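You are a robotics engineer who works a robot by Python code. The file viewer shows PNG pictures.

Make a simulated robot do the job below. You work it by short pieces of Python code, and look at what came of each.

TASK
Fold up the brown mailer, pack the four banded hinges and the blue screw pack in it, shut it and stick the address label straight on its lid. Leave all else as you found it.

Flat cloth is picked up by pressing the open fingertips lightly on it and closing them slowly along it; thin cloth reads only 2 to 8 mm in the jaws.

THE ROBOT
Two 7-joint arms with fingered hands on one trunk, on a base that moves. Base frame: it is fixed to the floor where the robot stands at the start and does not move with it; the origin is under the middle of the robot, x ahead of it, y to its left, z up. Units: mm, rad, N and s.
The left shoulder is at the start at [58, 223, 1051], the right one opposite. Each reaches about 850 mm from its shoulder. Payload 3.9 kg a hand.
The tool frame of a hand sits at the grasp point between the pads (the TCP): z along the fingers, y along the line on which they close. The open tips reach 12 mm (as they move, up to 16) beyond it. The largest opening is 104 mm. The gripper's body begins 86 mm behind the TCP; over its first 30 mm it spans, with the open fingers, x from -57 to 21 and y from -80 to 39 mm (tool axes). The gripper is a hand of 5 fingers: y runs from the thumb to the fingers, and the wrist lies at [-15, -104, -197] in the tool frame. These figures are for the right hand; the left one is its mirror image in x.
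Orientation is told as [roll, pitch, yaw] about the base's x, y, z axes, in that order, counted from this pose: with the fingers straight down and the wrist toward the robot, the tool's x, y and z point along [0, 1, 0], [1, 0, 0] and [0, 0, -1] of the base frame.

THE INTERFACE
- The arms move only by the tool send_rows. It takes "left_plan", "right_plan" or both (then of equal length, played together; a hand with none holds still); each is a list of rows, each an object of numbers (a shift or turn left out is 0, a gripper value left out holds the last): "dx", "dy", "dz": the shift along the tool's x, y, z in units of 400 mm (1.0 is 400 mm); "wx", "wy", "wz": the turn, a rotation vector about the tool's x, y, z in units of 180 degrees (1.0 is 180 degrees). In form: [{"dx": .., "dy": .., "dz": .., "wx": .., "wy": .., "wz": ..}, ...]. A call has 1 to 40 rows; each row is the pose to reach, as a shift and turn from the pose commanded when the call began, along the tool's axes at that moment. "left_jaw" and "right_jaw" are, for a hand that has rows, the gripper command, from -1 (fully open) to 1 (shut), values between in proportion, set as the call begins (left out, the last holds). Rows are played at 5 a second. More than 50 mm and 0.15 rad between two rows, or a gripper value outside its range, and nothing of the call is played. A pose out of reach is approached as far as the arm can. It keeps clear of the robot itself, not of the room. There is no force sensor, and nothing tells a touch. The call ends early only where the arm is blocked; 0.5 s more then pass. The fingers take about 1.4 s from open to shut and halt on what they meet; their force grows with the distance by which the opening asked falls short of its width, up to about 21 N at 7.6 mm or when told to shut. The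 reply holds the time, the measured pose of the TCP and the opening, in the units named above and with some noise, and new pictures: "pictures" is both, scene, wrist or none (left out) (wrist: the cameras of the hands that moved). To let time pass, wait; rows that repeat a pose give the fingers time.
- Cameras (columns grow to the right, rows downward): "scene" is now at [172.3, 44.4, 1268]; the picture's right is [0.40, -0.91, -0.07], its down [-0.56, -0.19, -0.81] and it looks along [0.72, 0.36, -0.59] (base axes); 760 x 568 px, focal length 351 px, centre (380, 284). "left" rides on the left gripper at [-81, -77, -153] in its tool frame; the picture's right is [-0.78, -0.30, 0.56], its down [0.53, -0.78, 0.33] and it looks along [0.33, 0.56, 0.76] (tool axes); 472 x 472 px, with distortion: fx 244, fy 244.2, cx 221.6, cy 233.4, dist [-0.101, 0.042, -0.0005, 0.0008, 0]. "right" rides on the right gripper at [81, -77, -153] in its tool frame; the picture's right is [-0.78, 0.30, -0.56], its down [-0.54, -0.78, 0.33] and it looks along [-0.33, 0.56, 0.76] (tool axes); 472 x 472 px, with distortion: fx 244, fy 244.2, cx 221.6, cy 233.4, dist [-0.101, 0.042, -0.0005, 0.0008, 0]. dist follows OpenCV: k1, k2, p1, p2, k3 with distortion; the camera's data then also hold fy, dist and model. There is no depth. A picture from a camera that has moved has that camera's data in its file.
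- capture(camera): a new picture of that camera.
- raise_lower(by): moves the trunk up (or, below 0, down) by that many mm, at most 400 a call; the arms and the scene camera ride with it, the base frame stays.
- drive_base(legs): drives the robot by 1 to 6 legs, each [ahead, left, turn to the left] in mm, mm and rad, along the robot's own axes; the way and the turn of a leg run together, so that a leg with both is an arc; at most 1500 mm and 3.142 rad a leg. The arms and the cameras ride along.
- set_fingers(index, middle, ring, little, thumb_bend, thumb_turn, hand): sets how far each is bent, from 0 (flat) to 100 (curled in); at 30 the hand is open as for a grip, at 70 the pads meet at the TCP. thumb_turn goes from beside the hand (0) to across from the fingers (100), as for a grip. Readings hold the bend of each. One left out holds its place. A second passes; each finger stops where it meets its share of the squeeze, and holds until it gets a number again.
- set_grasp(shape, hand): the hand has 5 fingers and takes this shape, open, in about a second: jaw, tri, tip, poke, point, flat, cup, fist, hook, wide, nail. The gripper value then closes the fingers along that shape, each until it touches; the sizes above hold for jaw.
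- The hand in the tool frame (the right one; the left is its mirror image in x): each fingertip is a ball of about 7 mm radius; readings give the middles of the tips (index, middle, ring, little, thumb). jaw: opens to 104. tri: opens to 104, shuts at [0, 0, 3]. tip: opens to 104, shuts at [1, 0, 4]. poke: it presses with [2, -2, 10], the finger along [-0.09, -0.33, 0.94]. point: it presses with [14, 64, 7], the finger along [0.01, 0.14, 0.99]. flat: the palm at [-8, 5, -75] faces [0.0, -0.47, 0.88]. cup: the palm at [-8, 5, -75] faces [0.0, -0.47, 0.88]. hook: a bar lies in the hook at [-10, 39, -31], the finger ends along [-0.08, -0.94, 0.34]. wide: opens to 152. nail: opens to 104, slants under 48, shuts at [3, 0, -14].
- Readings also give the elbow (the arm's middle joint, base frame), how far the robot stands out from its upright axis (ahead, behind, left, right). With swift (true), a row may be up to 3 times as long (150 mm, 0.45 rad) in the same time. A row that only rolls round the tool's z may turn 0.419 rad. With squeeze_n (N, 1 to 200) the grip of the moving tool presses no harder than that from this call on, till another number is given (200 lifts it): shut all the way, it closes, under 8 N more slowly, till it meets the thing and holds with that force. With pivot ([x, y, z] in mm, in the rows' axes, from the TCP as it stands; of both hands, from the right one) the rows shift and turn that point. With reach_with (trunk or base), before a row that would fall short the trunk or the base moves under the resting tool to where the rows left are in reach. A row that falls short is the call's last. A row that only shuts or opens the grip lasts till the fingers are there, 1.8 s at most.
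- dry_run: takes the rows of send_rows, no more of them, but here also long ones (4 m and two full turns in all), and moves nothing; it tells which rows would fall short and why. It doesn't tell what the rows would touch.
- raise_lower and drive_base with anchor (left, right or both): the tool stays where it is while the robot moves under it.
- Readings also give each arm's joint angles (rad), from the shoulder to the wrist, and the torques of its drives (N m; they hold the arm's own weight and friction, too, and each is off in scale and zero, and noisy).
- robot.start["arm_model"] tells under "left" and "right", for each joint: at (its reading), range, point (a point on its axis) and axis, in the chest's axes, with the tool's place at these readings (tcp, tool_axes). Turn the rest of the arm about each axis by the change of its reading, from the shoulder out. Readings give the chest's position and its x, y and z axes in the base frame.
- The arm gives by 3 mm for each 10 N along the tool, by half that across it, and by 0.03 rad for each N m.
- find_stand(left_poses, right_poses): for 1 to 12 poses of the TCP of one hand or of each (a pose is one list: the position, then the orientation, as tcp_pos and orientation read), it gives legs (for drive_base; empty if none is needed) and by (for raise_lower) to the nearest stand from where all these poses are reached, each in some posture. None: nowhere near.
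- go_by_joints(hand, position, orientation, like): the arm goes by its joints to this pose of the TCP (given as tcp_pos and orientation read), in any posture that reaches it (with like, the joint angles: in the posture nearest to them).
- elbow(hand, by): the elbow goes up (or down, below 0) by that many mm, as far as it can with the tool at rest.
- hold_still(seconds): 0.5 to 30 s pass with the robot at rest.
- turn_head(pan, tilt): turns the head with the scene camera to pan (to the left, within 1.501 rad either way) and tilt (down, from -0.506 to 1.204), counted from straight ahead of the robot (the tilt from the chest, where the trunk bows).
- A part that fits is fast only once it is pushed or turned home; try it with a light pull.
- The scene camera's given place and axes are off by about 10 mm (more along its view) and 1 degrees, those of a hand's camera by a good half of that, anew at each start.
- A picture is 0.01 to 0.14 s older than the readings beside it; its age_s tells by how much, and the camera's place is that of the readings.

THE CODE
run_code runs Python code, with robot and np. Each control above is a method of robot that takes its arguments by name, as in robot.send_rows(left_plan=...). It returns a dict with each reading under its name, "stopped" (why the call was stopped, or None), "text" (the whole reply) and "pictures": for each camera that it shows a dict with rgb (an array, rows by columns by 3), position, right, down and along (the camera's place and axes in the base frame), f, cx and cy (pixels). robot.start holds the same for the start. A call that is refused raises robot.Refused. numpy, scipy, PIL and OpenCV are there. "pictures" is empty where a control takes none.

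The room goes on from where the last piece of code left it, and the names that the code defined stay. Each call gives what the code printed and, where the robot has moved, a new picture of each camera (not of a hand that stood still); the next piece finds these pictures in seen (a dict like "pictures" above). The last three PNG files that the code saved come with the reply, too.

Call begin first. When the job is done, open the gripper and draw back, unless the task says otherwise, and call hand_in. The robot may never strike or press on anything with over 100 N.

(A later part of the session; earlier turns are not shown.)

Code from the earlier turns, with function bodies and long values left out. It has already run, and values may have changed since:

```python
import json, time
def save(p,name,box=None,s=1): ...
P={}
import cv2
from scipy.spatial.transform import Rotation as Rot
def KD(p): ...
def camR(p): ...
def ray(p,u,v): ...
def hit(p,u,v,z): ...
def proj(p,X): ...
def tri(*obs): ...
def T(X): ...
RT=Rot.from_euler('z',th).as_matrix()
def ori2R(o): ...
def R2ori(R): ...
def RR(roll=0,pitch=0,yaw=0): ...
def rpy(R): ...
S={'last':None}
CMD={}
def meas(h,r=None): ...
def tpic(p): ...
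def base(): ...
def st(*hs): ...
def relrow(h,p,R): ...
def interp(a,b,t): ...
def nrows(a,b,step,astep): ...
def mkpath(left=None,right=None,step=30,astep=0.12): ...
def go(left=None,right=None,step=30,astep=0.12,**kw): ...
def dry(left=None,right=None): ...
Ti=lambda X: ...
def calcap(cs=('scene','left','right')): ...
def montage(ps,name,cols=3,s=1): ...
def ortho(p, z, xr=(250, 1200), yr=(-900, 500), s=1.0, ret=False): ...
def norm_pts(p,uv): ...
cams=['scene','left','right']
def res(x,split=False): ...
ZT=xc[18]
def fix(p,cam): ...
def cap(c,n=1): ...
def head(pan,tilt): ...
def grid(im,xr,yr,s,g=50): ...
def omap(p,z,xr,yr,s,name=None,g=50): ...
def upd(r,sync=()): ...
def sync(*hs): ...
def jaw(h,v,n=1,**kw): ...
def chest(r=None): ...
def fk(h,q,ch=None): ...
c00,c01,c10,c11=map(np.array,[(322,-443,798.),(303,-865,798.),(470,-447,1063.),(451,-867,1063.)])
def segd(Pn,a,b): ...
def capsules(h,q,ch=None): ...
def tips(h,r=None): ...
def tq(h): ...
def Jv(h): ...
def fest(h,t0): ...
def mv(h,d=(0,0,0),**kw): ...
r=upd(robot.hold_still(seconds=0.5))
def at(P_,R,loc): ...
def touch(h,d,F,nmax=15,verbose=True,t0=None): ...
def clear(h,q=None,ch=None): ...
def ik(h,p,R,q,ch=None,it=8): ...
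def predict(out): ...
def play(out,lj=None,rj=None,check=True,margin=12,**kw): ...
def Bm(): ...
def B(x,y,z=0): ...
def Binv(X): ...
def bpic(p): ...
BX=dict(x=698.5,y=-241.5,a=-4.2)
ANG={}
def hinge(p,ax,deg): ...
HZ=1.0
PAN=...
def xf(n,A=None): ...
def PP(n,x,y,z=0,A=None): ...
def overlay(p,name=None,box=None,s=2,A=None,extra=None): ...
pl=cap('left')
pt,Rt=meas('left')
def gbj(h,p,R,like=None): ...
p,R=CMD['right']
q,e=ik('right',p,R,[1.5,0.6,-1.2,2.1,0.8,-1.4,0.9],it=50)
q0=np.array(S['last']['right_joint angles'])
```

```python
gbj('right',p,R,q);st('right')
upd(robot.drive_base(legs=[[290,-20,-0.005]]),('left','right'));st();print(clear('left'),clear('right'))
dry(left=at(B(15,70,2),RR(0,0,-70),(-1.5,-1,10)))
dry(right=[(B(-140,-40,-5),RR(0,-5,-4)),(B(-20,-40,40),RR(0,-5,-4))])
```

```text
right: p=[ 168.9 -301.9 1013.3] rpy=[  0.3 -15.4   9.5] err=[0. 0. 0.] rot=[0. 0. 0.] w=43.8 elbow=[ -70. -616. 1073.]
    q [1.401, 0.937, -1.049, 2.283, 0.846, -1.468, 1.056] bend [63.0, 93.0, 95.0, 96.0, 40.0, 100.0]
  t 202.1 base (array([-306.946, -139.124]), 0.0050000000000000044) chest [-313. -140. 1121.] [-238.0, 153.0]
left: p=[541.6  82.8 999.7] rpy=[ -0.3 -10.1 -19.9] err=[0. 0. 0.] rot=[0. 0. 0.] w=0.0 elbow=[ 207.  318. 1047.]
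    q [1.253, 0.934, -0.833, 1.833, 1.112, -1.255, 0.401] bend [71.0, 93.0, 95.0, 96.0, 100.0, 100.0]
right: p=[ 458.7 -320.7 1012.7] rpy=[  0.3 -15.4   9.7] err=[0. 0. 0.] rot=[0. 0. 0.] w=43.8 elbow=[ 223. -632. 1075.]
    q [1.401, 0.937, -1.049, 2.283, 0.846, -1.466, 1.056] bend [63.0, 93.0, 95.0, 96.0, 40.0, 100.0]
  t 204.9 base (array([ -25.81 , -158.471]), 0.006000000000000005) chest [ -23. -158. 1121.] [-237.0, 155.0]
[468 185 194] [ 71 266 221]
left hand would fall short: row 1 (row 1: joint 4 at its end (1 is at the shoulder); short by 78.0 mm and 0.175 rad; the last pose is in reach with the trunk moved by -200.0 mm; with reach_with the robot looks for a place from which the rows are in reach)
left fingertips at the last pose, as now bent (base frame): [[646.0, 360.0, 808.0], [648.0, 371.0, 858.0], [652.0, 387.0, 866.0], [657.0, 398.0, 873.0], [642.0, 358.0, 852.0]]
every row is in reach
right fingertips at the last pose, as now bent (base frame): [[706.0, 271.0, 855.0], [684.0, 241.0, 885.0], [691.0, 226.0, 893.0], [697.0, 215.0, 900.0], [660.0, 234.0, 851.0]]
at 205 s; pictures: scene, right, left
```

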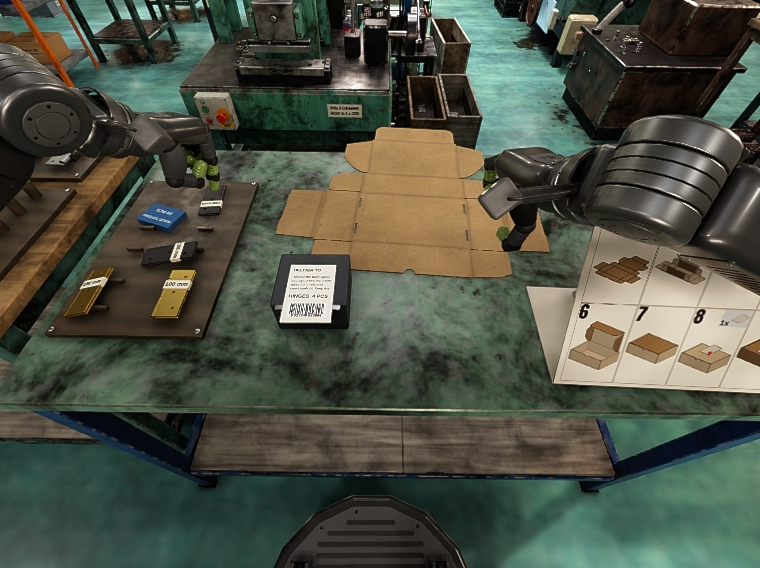

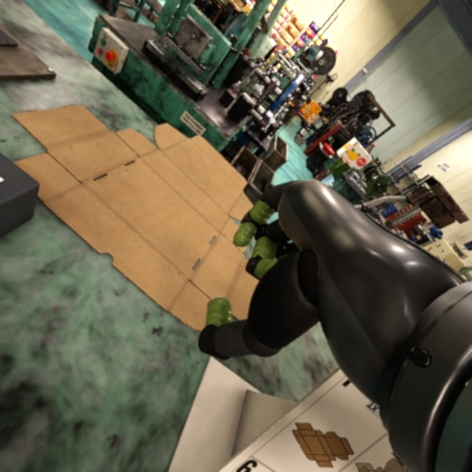

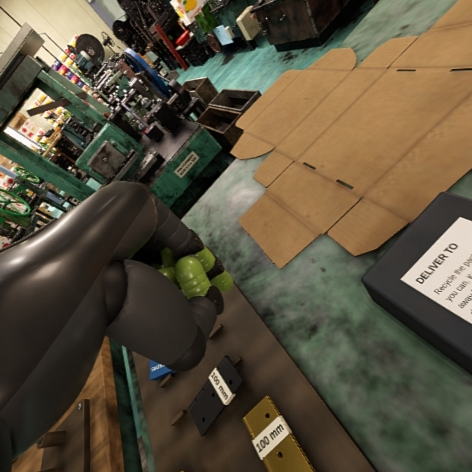

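```python
go(right=((500,-260,980),RR(0,-10,5)))
upd(robot.drive_base(legs=[[32,15,-0.006]]),('left','right'))
upd(robot.raise_lower(by=-40),('left','right'));st();print(clear('left'),clear('right'))
POKE={'left':np.array([-1.5,0.4,3.0]),'right':np.array([1.5,0.4,3.0])}
Rl=RR(0,0,-45)
go(left=[at(B(35,70,100),Rl,POKE['left']),at(B(35,70,30),Rl,POKE['left'])]);go(left=at(B(35,70,15),Rl,POKE['left']),step=5)
t0l=touch('left',(0,0,-2),7,8)
jaw('right',0.3,3);print(S['last']['right_fingertips'],S['last']['right_bend'])
upd(robot.set_fingers(index=95,hand='right'));r=upd(robot.hold_still(seconds=0.5));print(r['right_fingertips'],r['right_bend'])
st();print(clear('left'),clear('right'))
overlay(cap('scene'),'a.png',(250,100,600,330),4);
```

```text
left: p=[575.8  92.9 961.2] rpy=[ -0.6 -10.1 -20.3] err=[0. 0. 0.] rot=[0. 0. 0.] w=0.0 elbow=[259. 319. 965.]
    q [1.138, 0.848, -0.574, 1.888, 1.035, -1.414, 0.353] bend [71.0, 93.0, 95.0, 96.0, 100.0, 100.0]
right: p=[ 530.8 -246.8  940.3] rpy=[-0.1 -9.9  4.5] err=[0. 0. 0.] rot=[0. 0. 0.] w=43.8 elbow=[ 323. -506.  938.]
    q [1.168, 0.478, -0.778, 2.103, 0.55, -1.827, 0.894] bend [63.0, 93.0, 95.0, 96.0, 40.0, 100.0]
  t 208.9 base (array([  11.593, -145.108]), 0.0010000000000000009) chest [  21. -142. 1080.] [-197.0, 195.0]
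[475 163 111] [  3 163  76]
NOT MOVED: left hand would fall short: row 11, 12, 13, 14 (row 11: the arm is stretched; short by 5.0 mm and 0.0 rad; the last pose is in reach with the trunk moved by -150.0 mm; with reach_with the robot looks for a place from which the rows are in reach)
left fingertips at the last pose, as now bent (base frame): [[660.0, 374.0, 826.0], [656.0, 385.0, 876.0], [654.0, 401.0, 884.0], [654.0, 413.0, 891.0], [657.0, 370.0, 870.0]]
Traceback (most recent call last):
  File "code32", line 7, in <module>
    go(left=[at(B(35,70,100),Rl,POKE['left']),at(B(35,70,30),Rl,POKE['left'])]);go(left=at(B(35,70,15),Rl,POKE['left']),step=5)
    ~~^^^^^^^^^^^^^^^^^^^^^^^^^^^^^^^^^^^^^^^^^^^^^^^^^^^^^^^^^^^^^^^^^^^^^^^^^
  File "code6", line 65, in go
    def go(left=None,right=None,step=30,astep=0.12,**kw): return play(mkpath(left,right,step,astep),**kw)
                                                                 ~~~~^^^^^^^^^^^^^^^^^^^^^^^^^^^^^^^^^^^^
  File "code26", line 25, in play
    _play(out,lj,rj,check,**kw)
    ~~~~~^^^^^^^^^^^^^^^^^^^^^^
  File "code15", line 19, in play
    print('NOT MOVED:',t[:700]); raise RuntimeError('reach')
                                 ^^^^^^^^^^^^^^^^^^^^^^^^^^^
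RuntimeError: reach
at 209 s; pictures: scene, right, left
```

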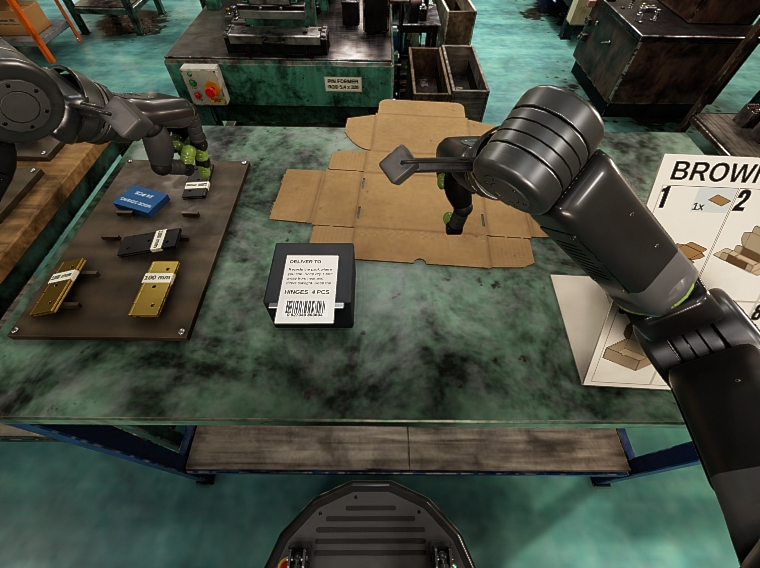

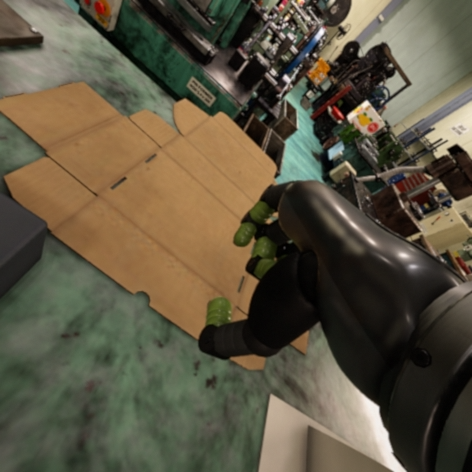

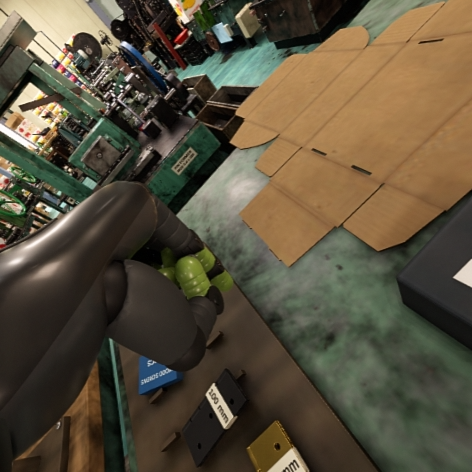

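```python
upd(robot.elbow(hand='right',by=170),('right',));st('right');print(clear('right'))
upd(robot.elbow(hand='left',by=70),('left',));st('left');print(clear('left'))
p=cap('scene');print(proj(p,[c00,c10]))
overlay(p,'a.png',None,2,extra=[c00,c10,c01]);
```

```text
right: p=[ 531.9 -247.4  940.1] rpy=[-0.1 -9.8  4.5] err=[0. 0. 0.] rot=[0. 0. 0.] w=43.8 elbow=[ 320. -566. 1098.]
    q [1.806, 0.719, -1.532, 2.103, 0.89, -1.417, 1.353] bend [63.0, 93.0, 95.0, 96.0, 40.0, 100.0]
  t 210.6 base (array([  11.593, -145.108]), 0.0010000000000000009) chest [  23. -143. 1080.] [-197.0, 195.0]
[ 59 164 185]
left: p=[575.5  92.9 960.8] rpy=[ -0.6 -10.  -20.3] err=[0. 0. 0.] rot=[0. 0. 0.] w=0.0 elbow=[ 241.  351. 1036.]
    q [1.435, 1.021, -1.014, 1.888, 1.175, -1.176, 0.476] bend [71.0, 93.0, 95.0, 96.0, 100.0, 100.0]
  t 211.8 base (array([  11.593, -145.108]), 0.0010000000000000009) chest [  23. -143. 1079.] [-197.0, 195.0]
[473 161 153]
[[584.495 387.114]
 [666.94  154.999]]
at 212 s; pictures: scene, a.png
```

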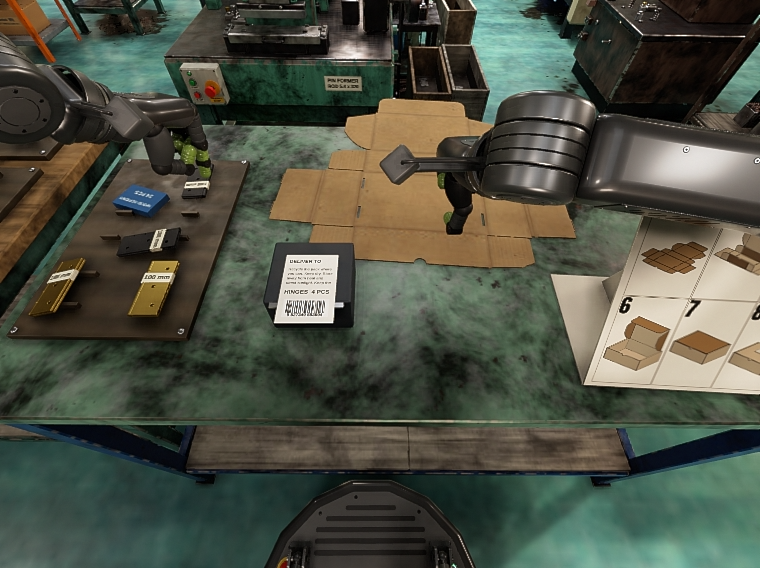

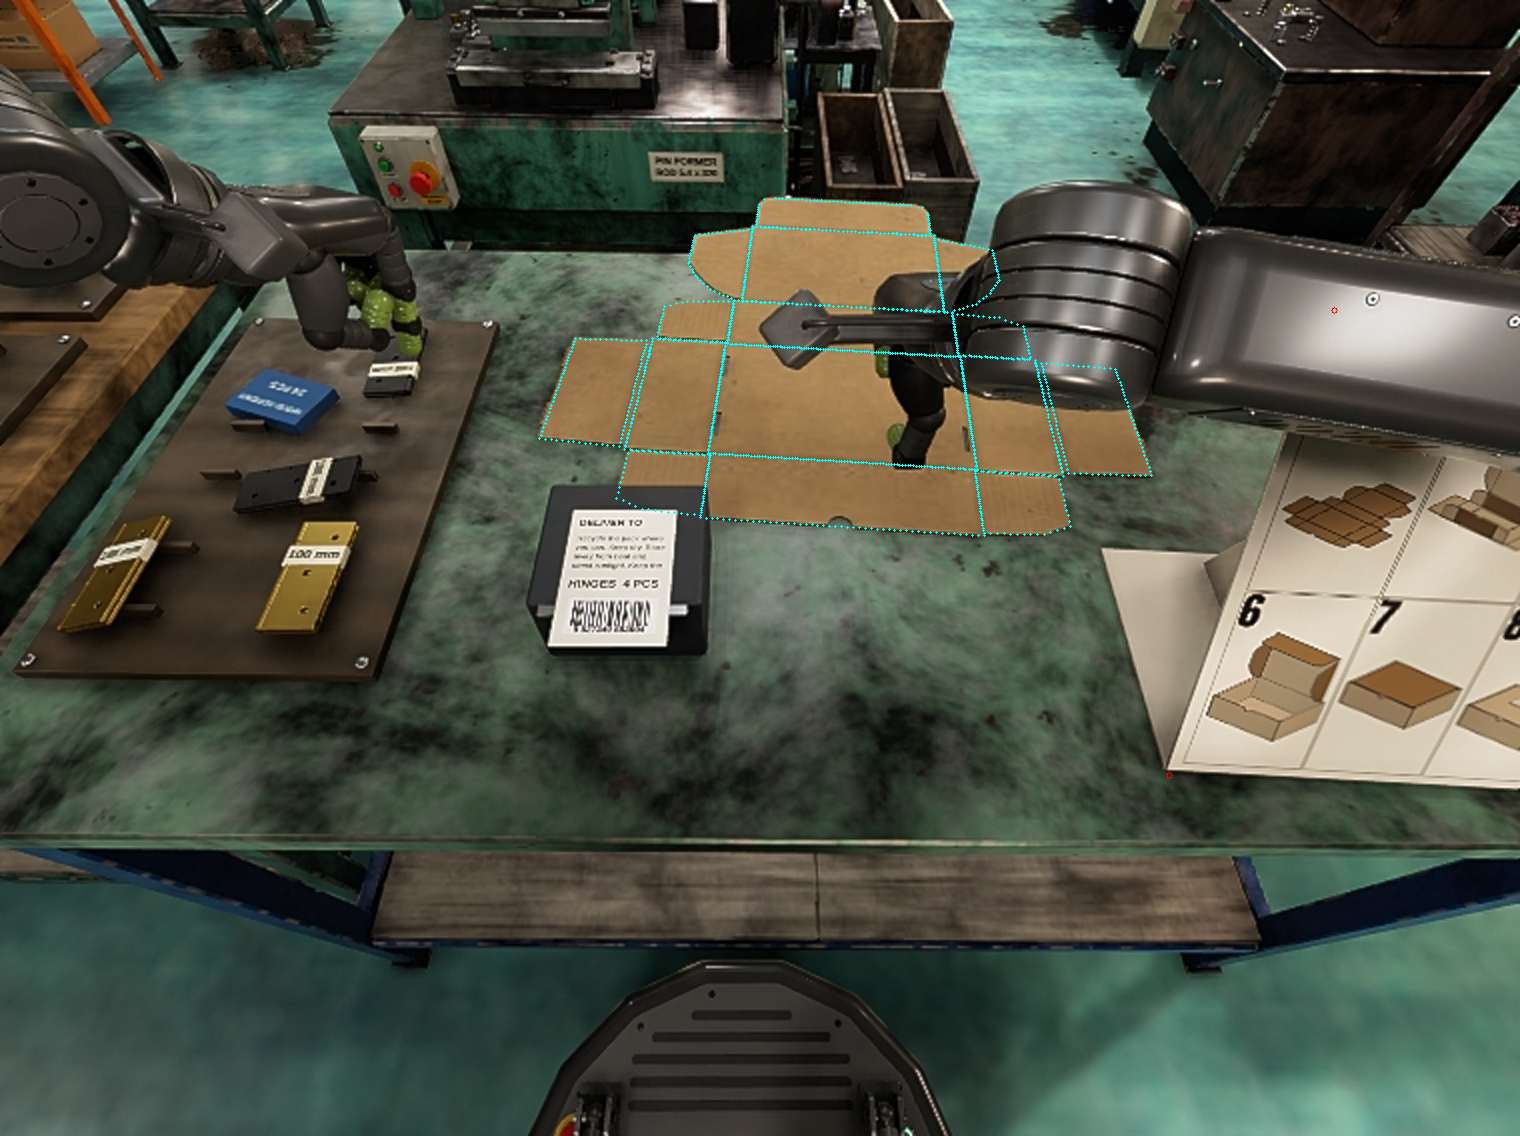

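```python
def goc(left=None,right=None,step=25,astep=0.12,n=3,**kw):
    out=mkpath(left,right,step,astep);N=len(next(iter(out.values())))
    for i in range(0,N,n):
        play({h:out[h][i:i+n] for h in out},**kw)
        for h in out:
            if clear(h).min()<12: print('too close',h,clear(h));raise RuntimeError('close')
Rl=RR(0,-10,-40)
goc(left=[at(B(35,70,100),Rl,POKE['left']),at(B(35,70,30),Rl,POKE['left'])],n=5);go(left=at(B(35,70,15),Rl,POKE['left']),step=5)
t0l=touch('left',(0,0,-2),7,8)
jaw('right',0.3,3);print(S['last']['right_fingertips'],S['last']['right_bend'])
upd(robot.set_fingers(index=95,hand='right'));r=upd(robot.hold_still(seconds=0.5));print(r['right_fingertips'],r['right_bend'])
TH=np.array(r['right_fingertips'][4]);Rr=RR(0,0,BX['a'])
goc(right=at(B(-182,-35,30),Rr,TH),n=2)
st();print(clear('left'),clear('right'))
```

```text
[ 738.796 -172.514  814.328] [812.  860.2 867.6 873.6 853.3] [0.2 0.  0.7]
  [ 738.796 -172.514  812.328] [809.4 858.7 866.2 872.2 851.8] [ 1.3 -0.5  2.7]
  [ 738.796 -172.514  810.328] [809.8 858.7 866.2 872.2 851.8] [-1.   0.2  5.7]
  [ 738.796 -172.514  808.328] [808.7 858.6 866.  871.9 851.8] [-1.1  1.8  8.3]
[[0.9, 25.0, -13.7], [-9.2, -4.3, -46.6], [-25.1, -7.2, -55.1], [-36.7, -7.9, -61.0], [2.5, -25.4, -15.7]] [66.0, 93.0, 95.0, 96.0, 46.0, 100.0]
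[[4.6, -6.3, -41.8], [-9.2, -4.3, -46.6], [-25.1, -7.2, -55.1], [-36.7, -7.9, -61.0], [2.5, -25.4, -15.7]] [90.0, 93.0, 95.0, 96.0, 45.0, 100.0]
  low clearance right [ 23 108  98]
NOT MOVED, clearance right [ 6 76 57]
Traceback (most recent call last):
  File "code34", line 14, in <module>
    goc(right=at(B(-182,-35,30),Rr,TH),n=2)
    ~~~^^^^^^^^^^^^^^^^^^^^^^^^^^^^^^^^^^^^
  File "code34", line 5, in goc
    play({h:out[h][i:i+n] for h in out},**kw)
    ~~~~^^^^^^^^^^^^^^^^^^^^^^^^^^^^^^^^^^^^^
  File "code26", line 24, in play
    if pr[h].min()<margin and pr[h].min()<clear(h).min()-2: print('NOT MOVED, clearance',h,pr[h]);raise RuntimeError('clear')
                                                                                                  ^^^^^^^^^^^^^^^^^^^^^^^^^^^
RuntimeError: clear
at 227 s; pictures: scene, right, left
```

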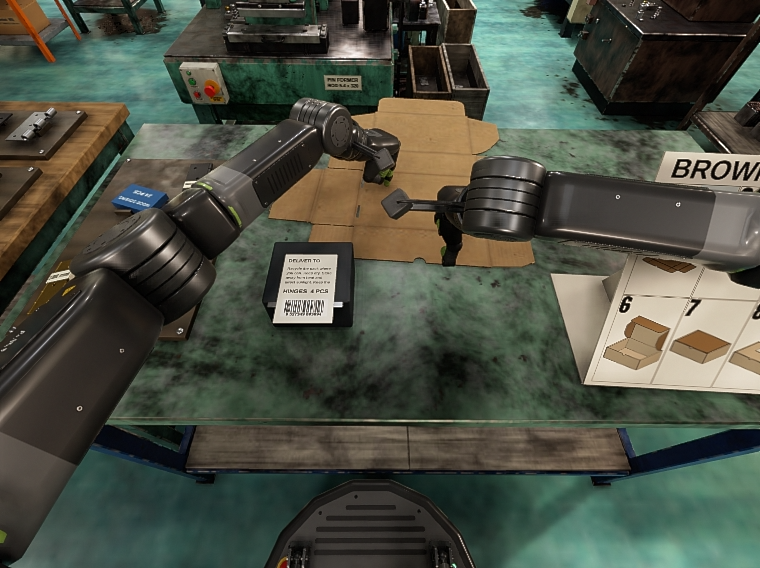

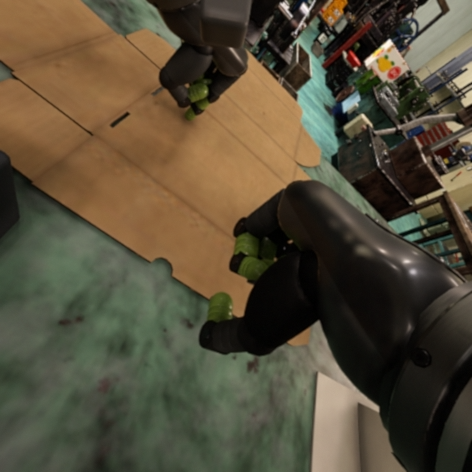

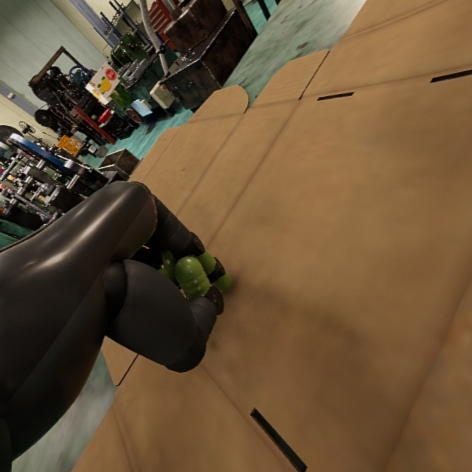

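```python
st('right')
upd(robot.elbow(hand='right',by=160),('right',));st('right');print(clear('right'))
goc(right=at(B(-182,-35,30),Rr,TH),n=2)
st();print(clear('left'),clear('right'))
```

```text
right: p=[ 536.4 -261.1  854.4] rpy=[ 0.2 -3.3 -1. ] err=[-0.6 -0.4 -0.8] rot=[ 0.1 -0.1  0.4] w=22.2 elbow=[ 325. -562. 1062.]
    q [1.667, 0.7, -1.613, 2.018, 0.817, -1.381, 1.426] bend [95.0, 93.0, 95.0, 96.0, 45.0, 100.0]
  t 227.4 base (array([  11.593, -145.108]), 0.0010000000000000009) chest [  23. -144. 1078.] [-197.0, 195.0]
right: p=[ 535.2 -261.5  853.3] rpy=[ 0.3 -3.3 -1.1] err=[0. 0. 0.] rot=[0. 0. 0.] w=22.2 elbow=[ 323. -504. 1218.]
    q [2.253, 0.475, -2.353, 2.014, 0.974, -0.916, 1.826] bend [95.0, 93.0, 95.0, 96.0, 45.0, 100.0]
  t 229.1 base (array([  11.593, -145.108]), 0.0010000000000000009) chest [  22. -144. 1082.] [-197.0, 195.0]
[ 77 109  99]
left: p=[ 741.4 -170.6  814.5] rpy=[  0.2 -10.6 -39.8] err=[2.6 1.9 6.2] rot=[-0.2 -0.6  0.2] w=0.0 elbow=[381.  78. 990.]
    q [1.421, 0.047, -1.148, 0.686, 1.204, -0.77, -0.178] bend [70.0, 93.0, 95.0, 96.0, 100.0, 100.0]
right: p=[ 539.6 -268.4  814.3] rpy=[-0.3 -0.1 -4.5] err=[-0.  -0.9  1.6] rot=[-0.3 -0.  -0.3] w=22.2 elbow=[ 338. -512. 1177.]
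    q [2.091, 0.503, -2.272, 1.943, 0.958, -0.993, 1.787] bend [95.0, 93.0, 95.0, 96.0, 45.0, 100.0]
  t 230.2 base (array([  11.526, -145.181]), 0.0010000000000000009) chest [  22. -144. 1082.] [-197.0, 195.0]
[293  51  59] [48 78 61]
at 230 s; pictures: scene, right
```

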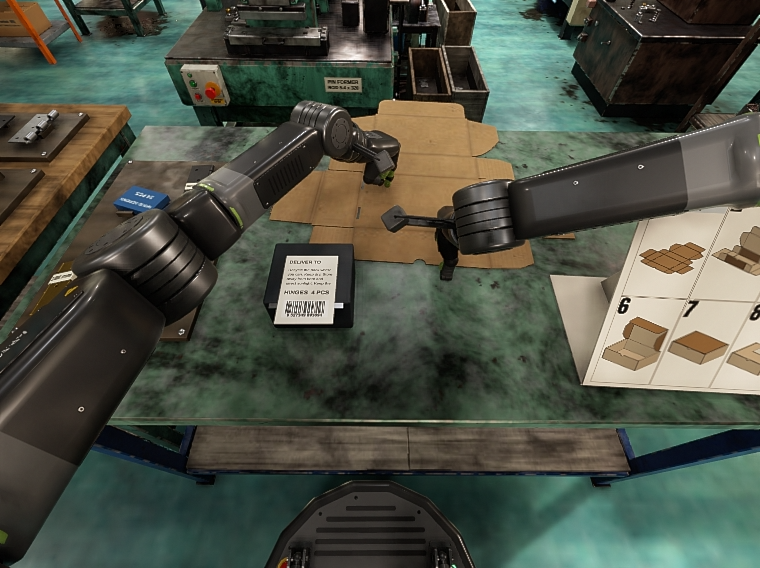

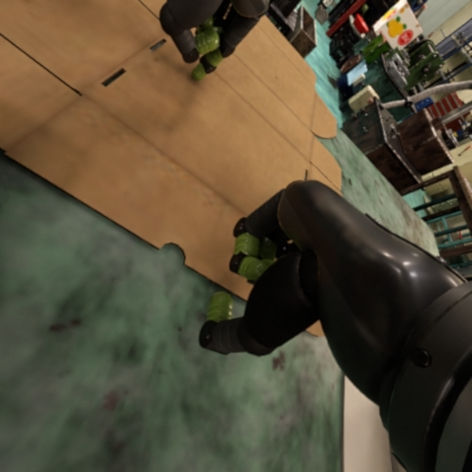

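```python
go(right=at(B(-182,-35,15),Rr,TH),step=6)
t0r=touch('right',(0,0,-1.5),3,9);ims=[cap('right')]
d=B(6,0,0)-B(0,0,0)
for i in range(5):
    mv('right',d);print(Binv(tips('right')[4]),fest('right',t0r),fest('left',t0l),clear('right'));ims.append(cap('right'))
montage([p['rgb'][200:400,120:320] for p in ims],'a.png',3,3)
```

```text
[ 539.574 -267.43   796.244] [845.  843.1 851.7 857.6 811.2] [ 0.4  0.8 -1.3]
  [ 539.574 -267.43   794.744] [845.  843.1 851.7 857.6 811.2] [ 0.5  0.6 -0.6]
  [ 539.574 -267.43   793.244] [842.6 840.7 849.3 855.2 808.8] [-0.1  0.3  0.3]
  [ 539.574 -267.43   791.744] [841.3 839.5 848.1 854.1 807.5] [-0.4  0.5  0.5]
  [ 539.574 -267.43   790.244] [841.2 839.3 847.9 853.8 807.3] [-0.   0.5  1.8]
  [ 539.574 -267.43   788.744] [839.8 837.9 846.5 852.4 807.3] [-0.8  0.1  4.1]
[-177.442  -36.532   10.407] [-2.247  0.018  5.218] [ 2.491 -0.467  7.827] [25 59 36]
  low clearance right [22 60 37]
[-170.448  -34.815    9.707] [-2.651 -0.435  5.711] [ 1.963 -0.364  7.005] [22 60 37]
  low clearance right [20 61 37]
[-166.25   -35.816    8.951] [-3.095 -0.162  4.988] [0.003 1.033 7.693] [20 61 37]
  low clearance right [20 61 37]
[-161.047  -35.208    9.061] [-6.391 -0.473  8.078] [-0.471  1.733  9.007] [20 61 37]
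  low clearance right [18 62 36]
[-155.721  -35.88     9.567] [-8.024 -0.824  7.813] [2.396 0.817 8.285] [18 62 36]
at 239 s; pictures: scene, right, a.png
```

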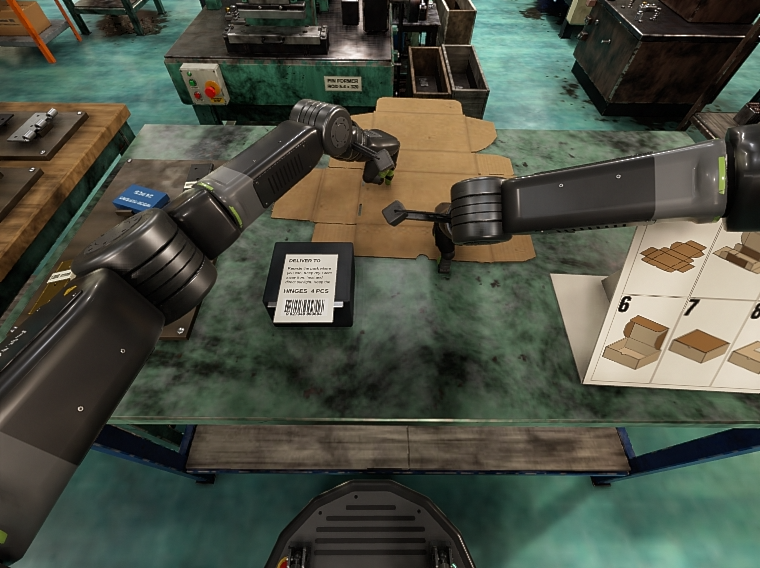

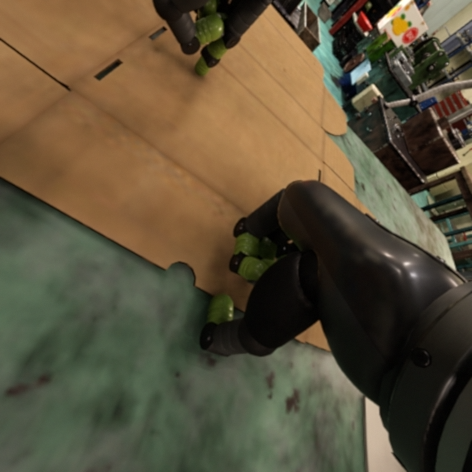

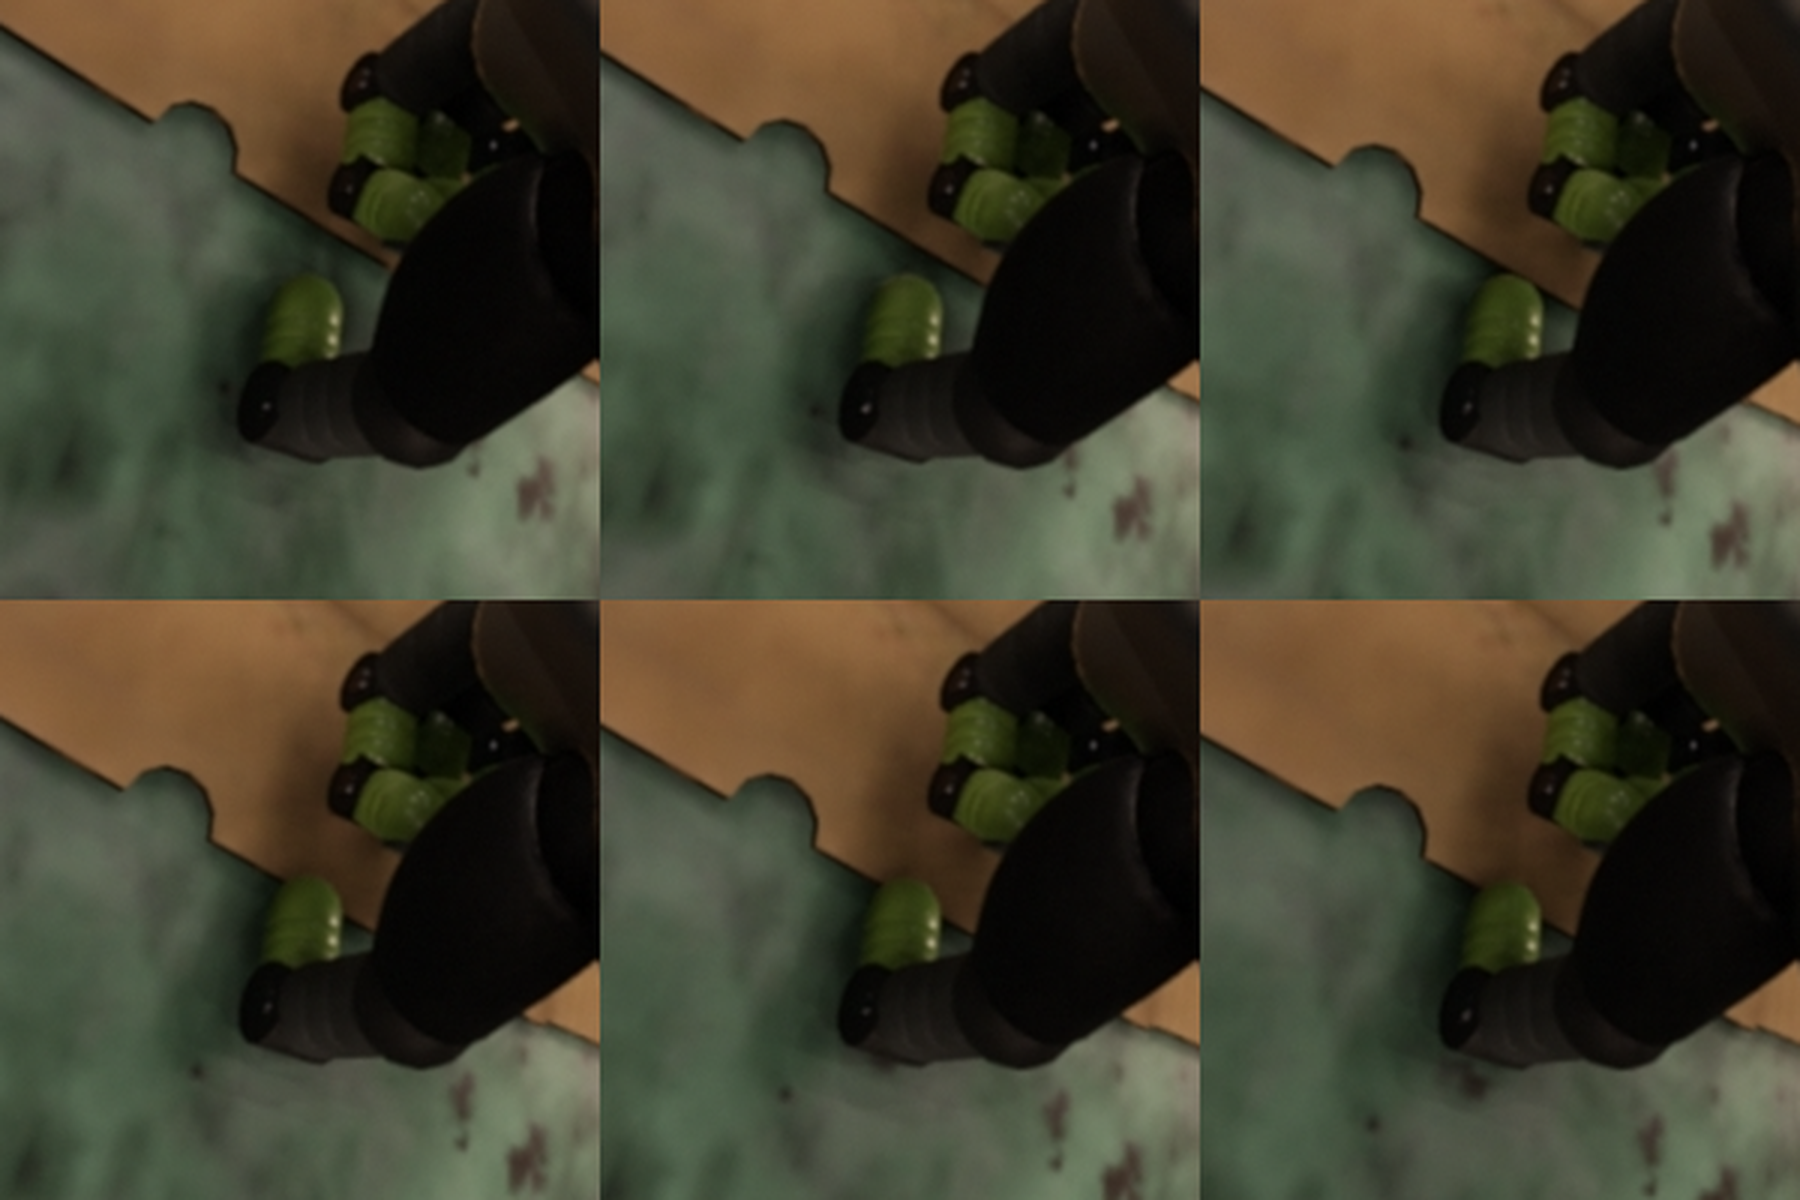

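```python
ims=[]
for i in range(3):
    mv('right',(0.5+i*0.5,0,6),step=3);print(Binv(tips('right')[4]),fest('right',t0r),clear('right'));ims.append(cap('right'))
montage([p['rgb'][200:400,120:320] for p in ims],'a.png',3,3)
overlay(cap('scene'),'b.png',(250,80,600,330),4);
```

```text
low clearance right [17 64 40]
[-155.119  -37.465    9.737] [-2.747  0.55  -2.078] [17 64 40]
  low clearance right [20 69 47]
[-154.555  -36.344   17.278] [-1.106  0.5   -4.417] [20 69 47]
  low clearance right [23 73 53]
[-150.441  -36.49    26.123] [ 0.52   0.495 -1.516] [23 73 53]
at 242 s; pictures: scene, right, a.png, b.png
```

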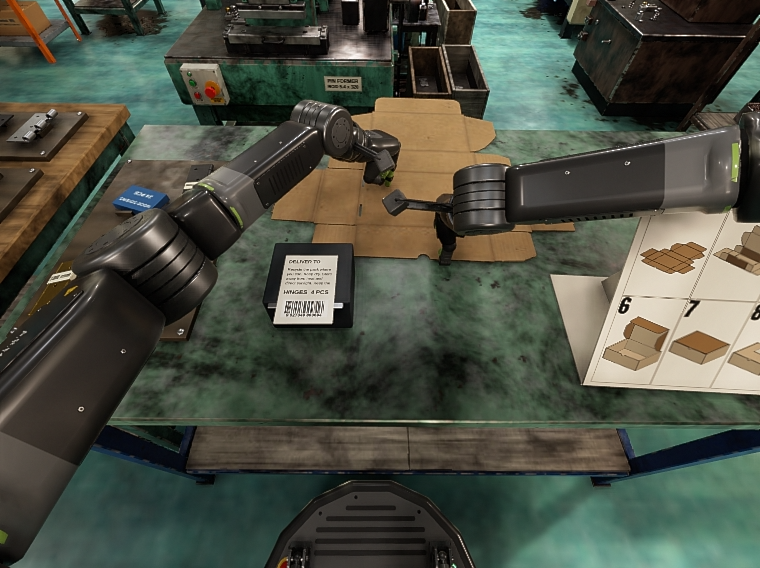

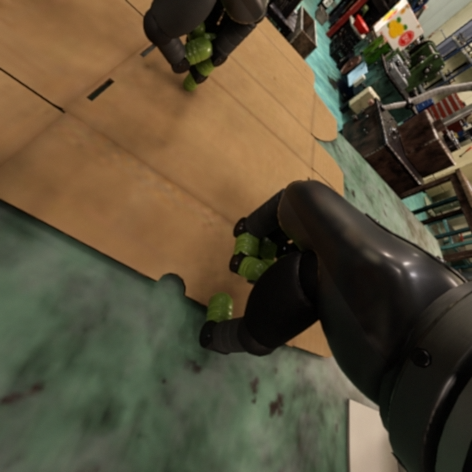

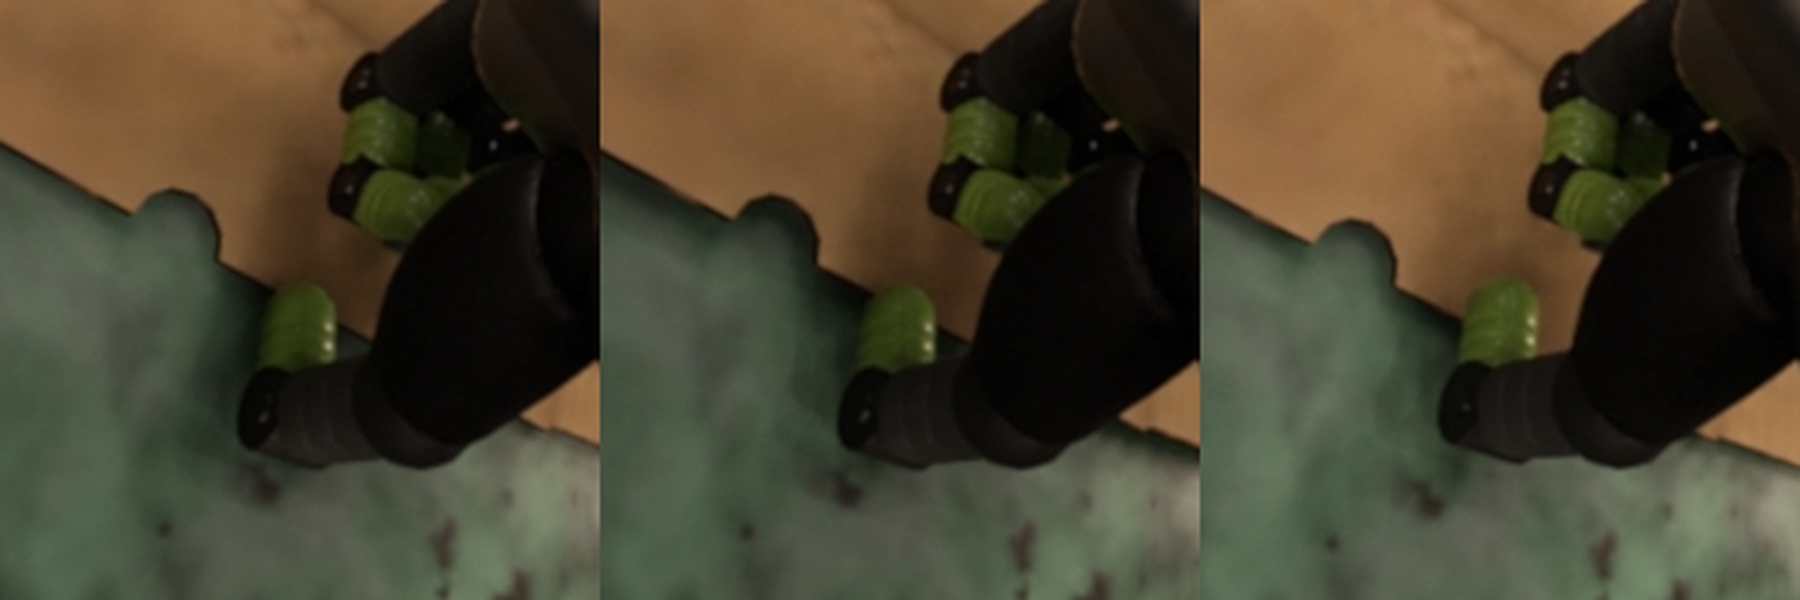

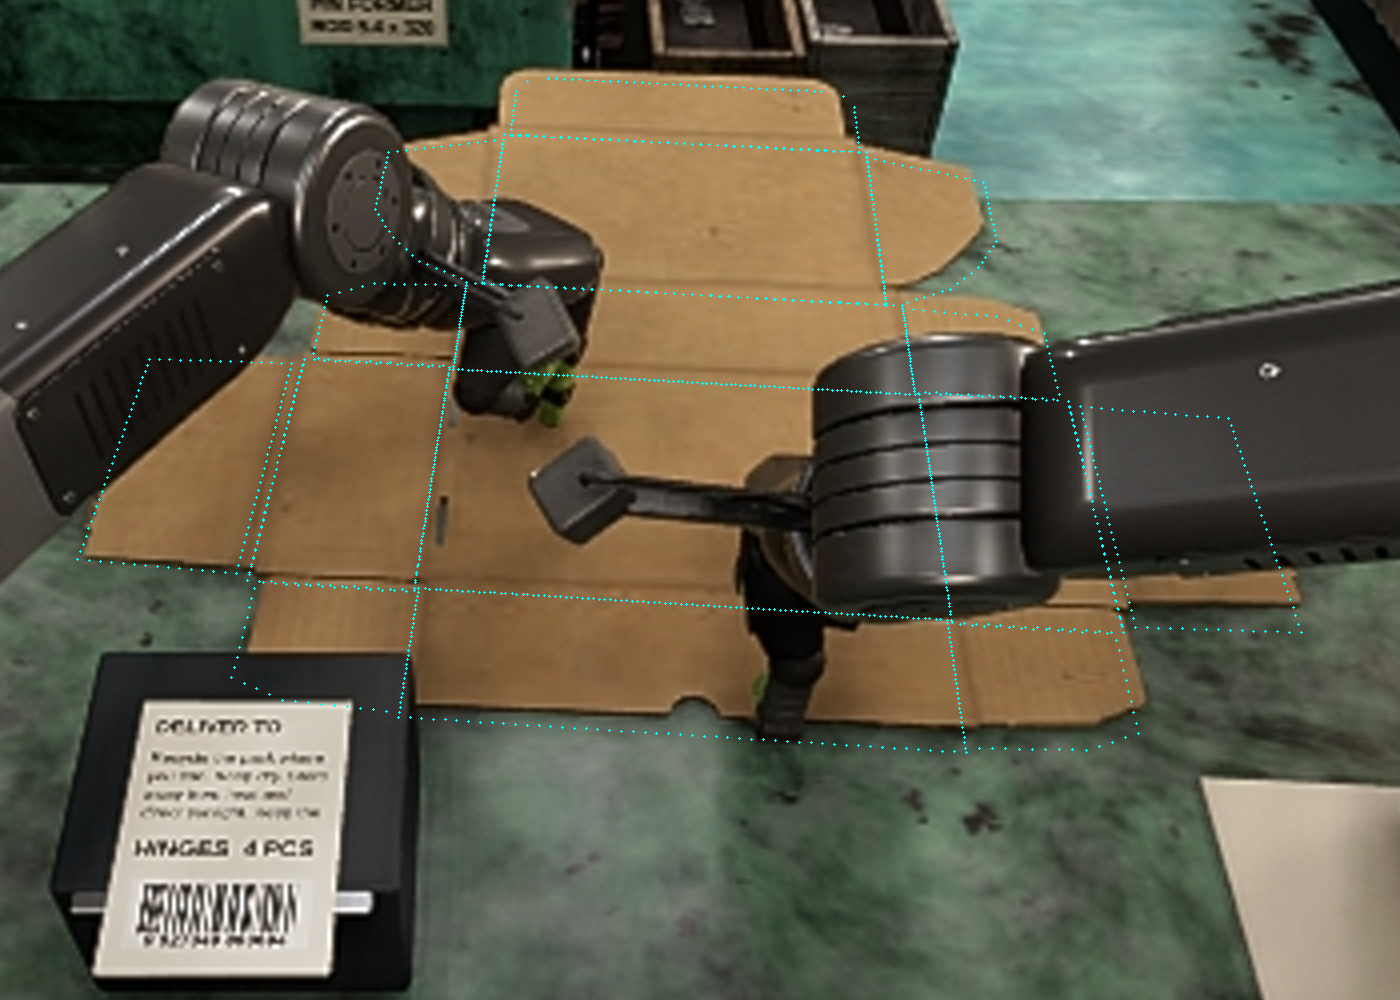

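```python
from matplotlib.path import Path as MPath
```

```text
Traceback (most recent call last):
  File "code38", line 2, in <module>
    from matplotlib.path import Path as MPath
ModuleNotFoundError: No module named 'matplotlib'
at 242 s; pictures: none, as the robot has not moved
```

```python
from scipy.ndimage import map_coordinates, gaussian_filter
from scipy.optimize import minimize
def brown(rgb):
    f=cv2.GaussianBlur(rgb.astype(np.float32),(0,0),0.6)+3;r,g,b=f[...,0],f[...,1],f[...,2]
    return np.clip(((r-g)/r-0.08)/0.1,0,1)*np.clip(((r-b)/r-0.2)/0.1,0,1)*np.clip((r-35)/20,0,1)
def prep(p):
    if 'E' in p: return p
    br=brown(p['rgb']);near=cv2.dilate(cv2.erode(br,np.ones((2,2))),np.ones((5,5)))
    L=np.log(p['rgb'].astype(np.float32).mean(2)+15);E=[]
    for sg in (2.5,0.8):
        ch=[]
        for im,w in((br,1.0),(L,2.5)):
            g=gaussian_filter(im,0.7);gy,gx=np.gradient(g);ch.append((gx*w*near,gy*w*near))
        xx=sum(a*a for a,b in ch);yy=sum(b*b for a,b in ch);xy=sum(a*b for a,b in ch)
        n=np.sqrt(xx+yy)+1e-6;k=np.minimum(n,0.12)/0.12/(n*n)
        E.append([gaussian_filter(a*k,sg) for a in(xx,xy,yy)])
    p['E']=E;p['br']=br;return p
SAMP={}
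for n in PAN:
    V=np.array(PAN[n][3],float);o=[];t=[]
    for a,b in zip(V,np.roll(V,-1,0)):
        L=np.linalg.norm(b-a)
        if L<8: continue
        k=max(1,int(L/7));o+=list(a+(b-a)*((np.arange(k)+.5)/k)[:,None]);t+=[(b-a)/L]*k
    SAMP[n]=(np.c_[o,np.full(len(o),HZ+0.5)],np.c_[t,np.zeros(len(t))])
def pj(p,X):
    c=(X-p['position'])@camR(p);K,D=KD(p);z=np.maximum(c[:,2],1);x=c[:,0]/z;y=c[:,1]/z;r2=x*x+y*y;k=1+D[0]*r2+D[1]*r2*r2
    u=np.c_[K[0,0]*(x*k+2*D[2]*x*y+D[3]*(r2+2*x*x))+K[0,2],K[1,1]*(y*k+D[2]*(r2+2*y*y)+2*D[3]*x*y)+K[1,2]];u[(c[:,2]<20)|(r2>4)]=-99;return u
def inpoly(V,q):
    V=np.array(V,float);W=np.roll(V,-1,0);s=(W[:,0]-V[:,0])[None]*(q[:,1:2]-V[None,:,1])-(W[:,1]-V[:,1])[None]*(q[:,0:1]-V[None,:,0])
    s=s/np.linalg.norm(W-V,axis=1)[None];return (s>1.5).all(1)|(s<-1.5).all(1)
def visible(p,X,Ms):
    v=np.ones(len(X),bool);o=p['position']
    for n,M in Ms.items():
        ol=(o-M[:3,3])@M[:3,:3];xl=(X-M[:3,3])@M[:3,:3];dz=xl[:,2]-ol[2];dz[abs(dz)<1e-6]=1e-6
        t=(HZ-ol[2])/dz;q=ol+(xl-ol)*t[:,None]
        v&=~((t>0)&(t<1)&(abs(xl[:,2]-HZ)>1.2)&inpoly(PAN[n][3],q))
    return v
def score(pics,lev=1,only=None):
    Ms={n:xf(n) for n in PAN};ns=only or list(PAN)
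    X=np.concatenate([SAMP[n][0]@Ms[n][:3,:3].T+Ms[n][:3,3] for n in ns]);Tn=np.concatenate([SAMP[n][1]@Ms[n][:3,:3].T for n in ns]);s=0
    for p in pics:
        v=visible(p,X,Ms);u=pj(p,X[v]);d=pj(p,X[v]+Tn[v])-u;l=np.linalg.norm(d,axis=1)+1e-9;nx,ny=-d[:,1]/l,d[:,0]/l
        e=[map_coordinates(a,[u[:,1],u[:,0]],order=1) for a in p['E'][lev]]
        s+=((e[0]*nx*nx+2*e[1]*nx*ny+e[2]*ny*ny-0.3*(e[0]+e[2]))*np.minimum(l,1.0)).sum()
    return s
def getp(k): return BX[k] if k in BX else ANG.get(k,0.)
def setp(k,v): (BX if k in BX else ANG).__setitem__(k,float(v))
def kids(n): return [n]+[c for m in PAN if PAN[m][0]==n for c in kids(m)]
def fit(pics,ks=('x','y','a'),rng=None,levs=(0,1),show=True):
    pics=[prep(p) for p in pics]
    for k,(lo,hi) in (rng or {}).items():
        vs=np.arange(lo,hi+.1,1.5);sc=[]
        for v in vs: setp(k,v);sc.append(score(pics,0,None if k in BX else kids(k)))
        setp(k,vs[int(np.argmax(sc))])
    sc_=np.array([{'x':2,'y':2,'a':0.7}.get(k,2.) for k in ks])
    for lev in levs:
        x0=np.array([getp(k) for k in ks])
        def f(y):
            for k,v in zip(ks,x0+y*sc_): setp(k,v)
            return -score(pics,lev)
        n=len(ks);r=minimize(f,np.zeros(n),method='Nelder-Mead',options=dict(initial_simplex=np.r_[np.zeros((1,n)),np.eye(n)*(1.5 if lev==0 else .5)],xatol=.05,fatol=.05,maxfev=120*n));f(r.x)
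    if show: print({k:round(getp(k),1) for k in ks},round(-r.fun,1))
def overlay(p,name=None,box=None,s=2,A=None,extra=None):
    im=cv2.resize(p['rgb'],None,fx=s,fy=s,interpolation=cv2.INTER_CUBIC);Ms={n:xf(n,A) for n in PAN}
    X=np.concatenate([SAMP[n][0]@Ms[n][:3,:3].T+Ms[n][:3,3] for n in PAN]);X=X[visible(p,X,Ms)]
    for u in pj(p,X): cv2.circle(im,tuple(int(v) for v in((u+.5)*s-.5).round()),1,(0,255,255),-1)
    if extra is not None:
        for u in pj(p,np.atleast_2d(np.array(extra,float))): cv2.circle(im,tuple(int(v) for v in((u+.5)*s-.5).round()),3,(255,0,0),1)
    if box: im=im[int(box[1]*s):int(box[3]*s),int(box[0]*s):int(box[2]*s)]
    if name: save(im,name)
    return im
def look(n=1): 
    global PICS; PICS=[cap(c,n) for c in cams];return PICS
SBOX=(230,60,610,330)
def show(pics=None,box=None,ov=True):
    pics=pics or PICS;box=box or SBOX
    f=(lambda p,b,s:overlay(p,None,b,s)) if ov else (lambda p,b,s:cv2.resize(p['rgb'] if b is None else p['rgb'][b[1]:b[3],b[0]:b[2]],None,fx=s,fy=s,interpolation=cv2.INTER_CUBIC))
    save(f(pics[0],box,3.5),'a.png');montage([f(p,None,1.8) for p in pics[1:]],'b.png',2)
t=time.time();look();BX.update(x=706,y=-243,a=-1.5);fit(PICS,('x','y','a'));fit(PICS,('x','y','a','F'),levs=(1,));print(time.time()-t);show()
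```

```text
{'x': 706.9, 'y': -242.4, 'a': -2.6} 400.9
{'x': 706.7, 'y': -242.3, 'a': -2.6, 'F': 2.3} 402.2
6.285120487213135
at 242 s; pictures: a.png, b.png
```

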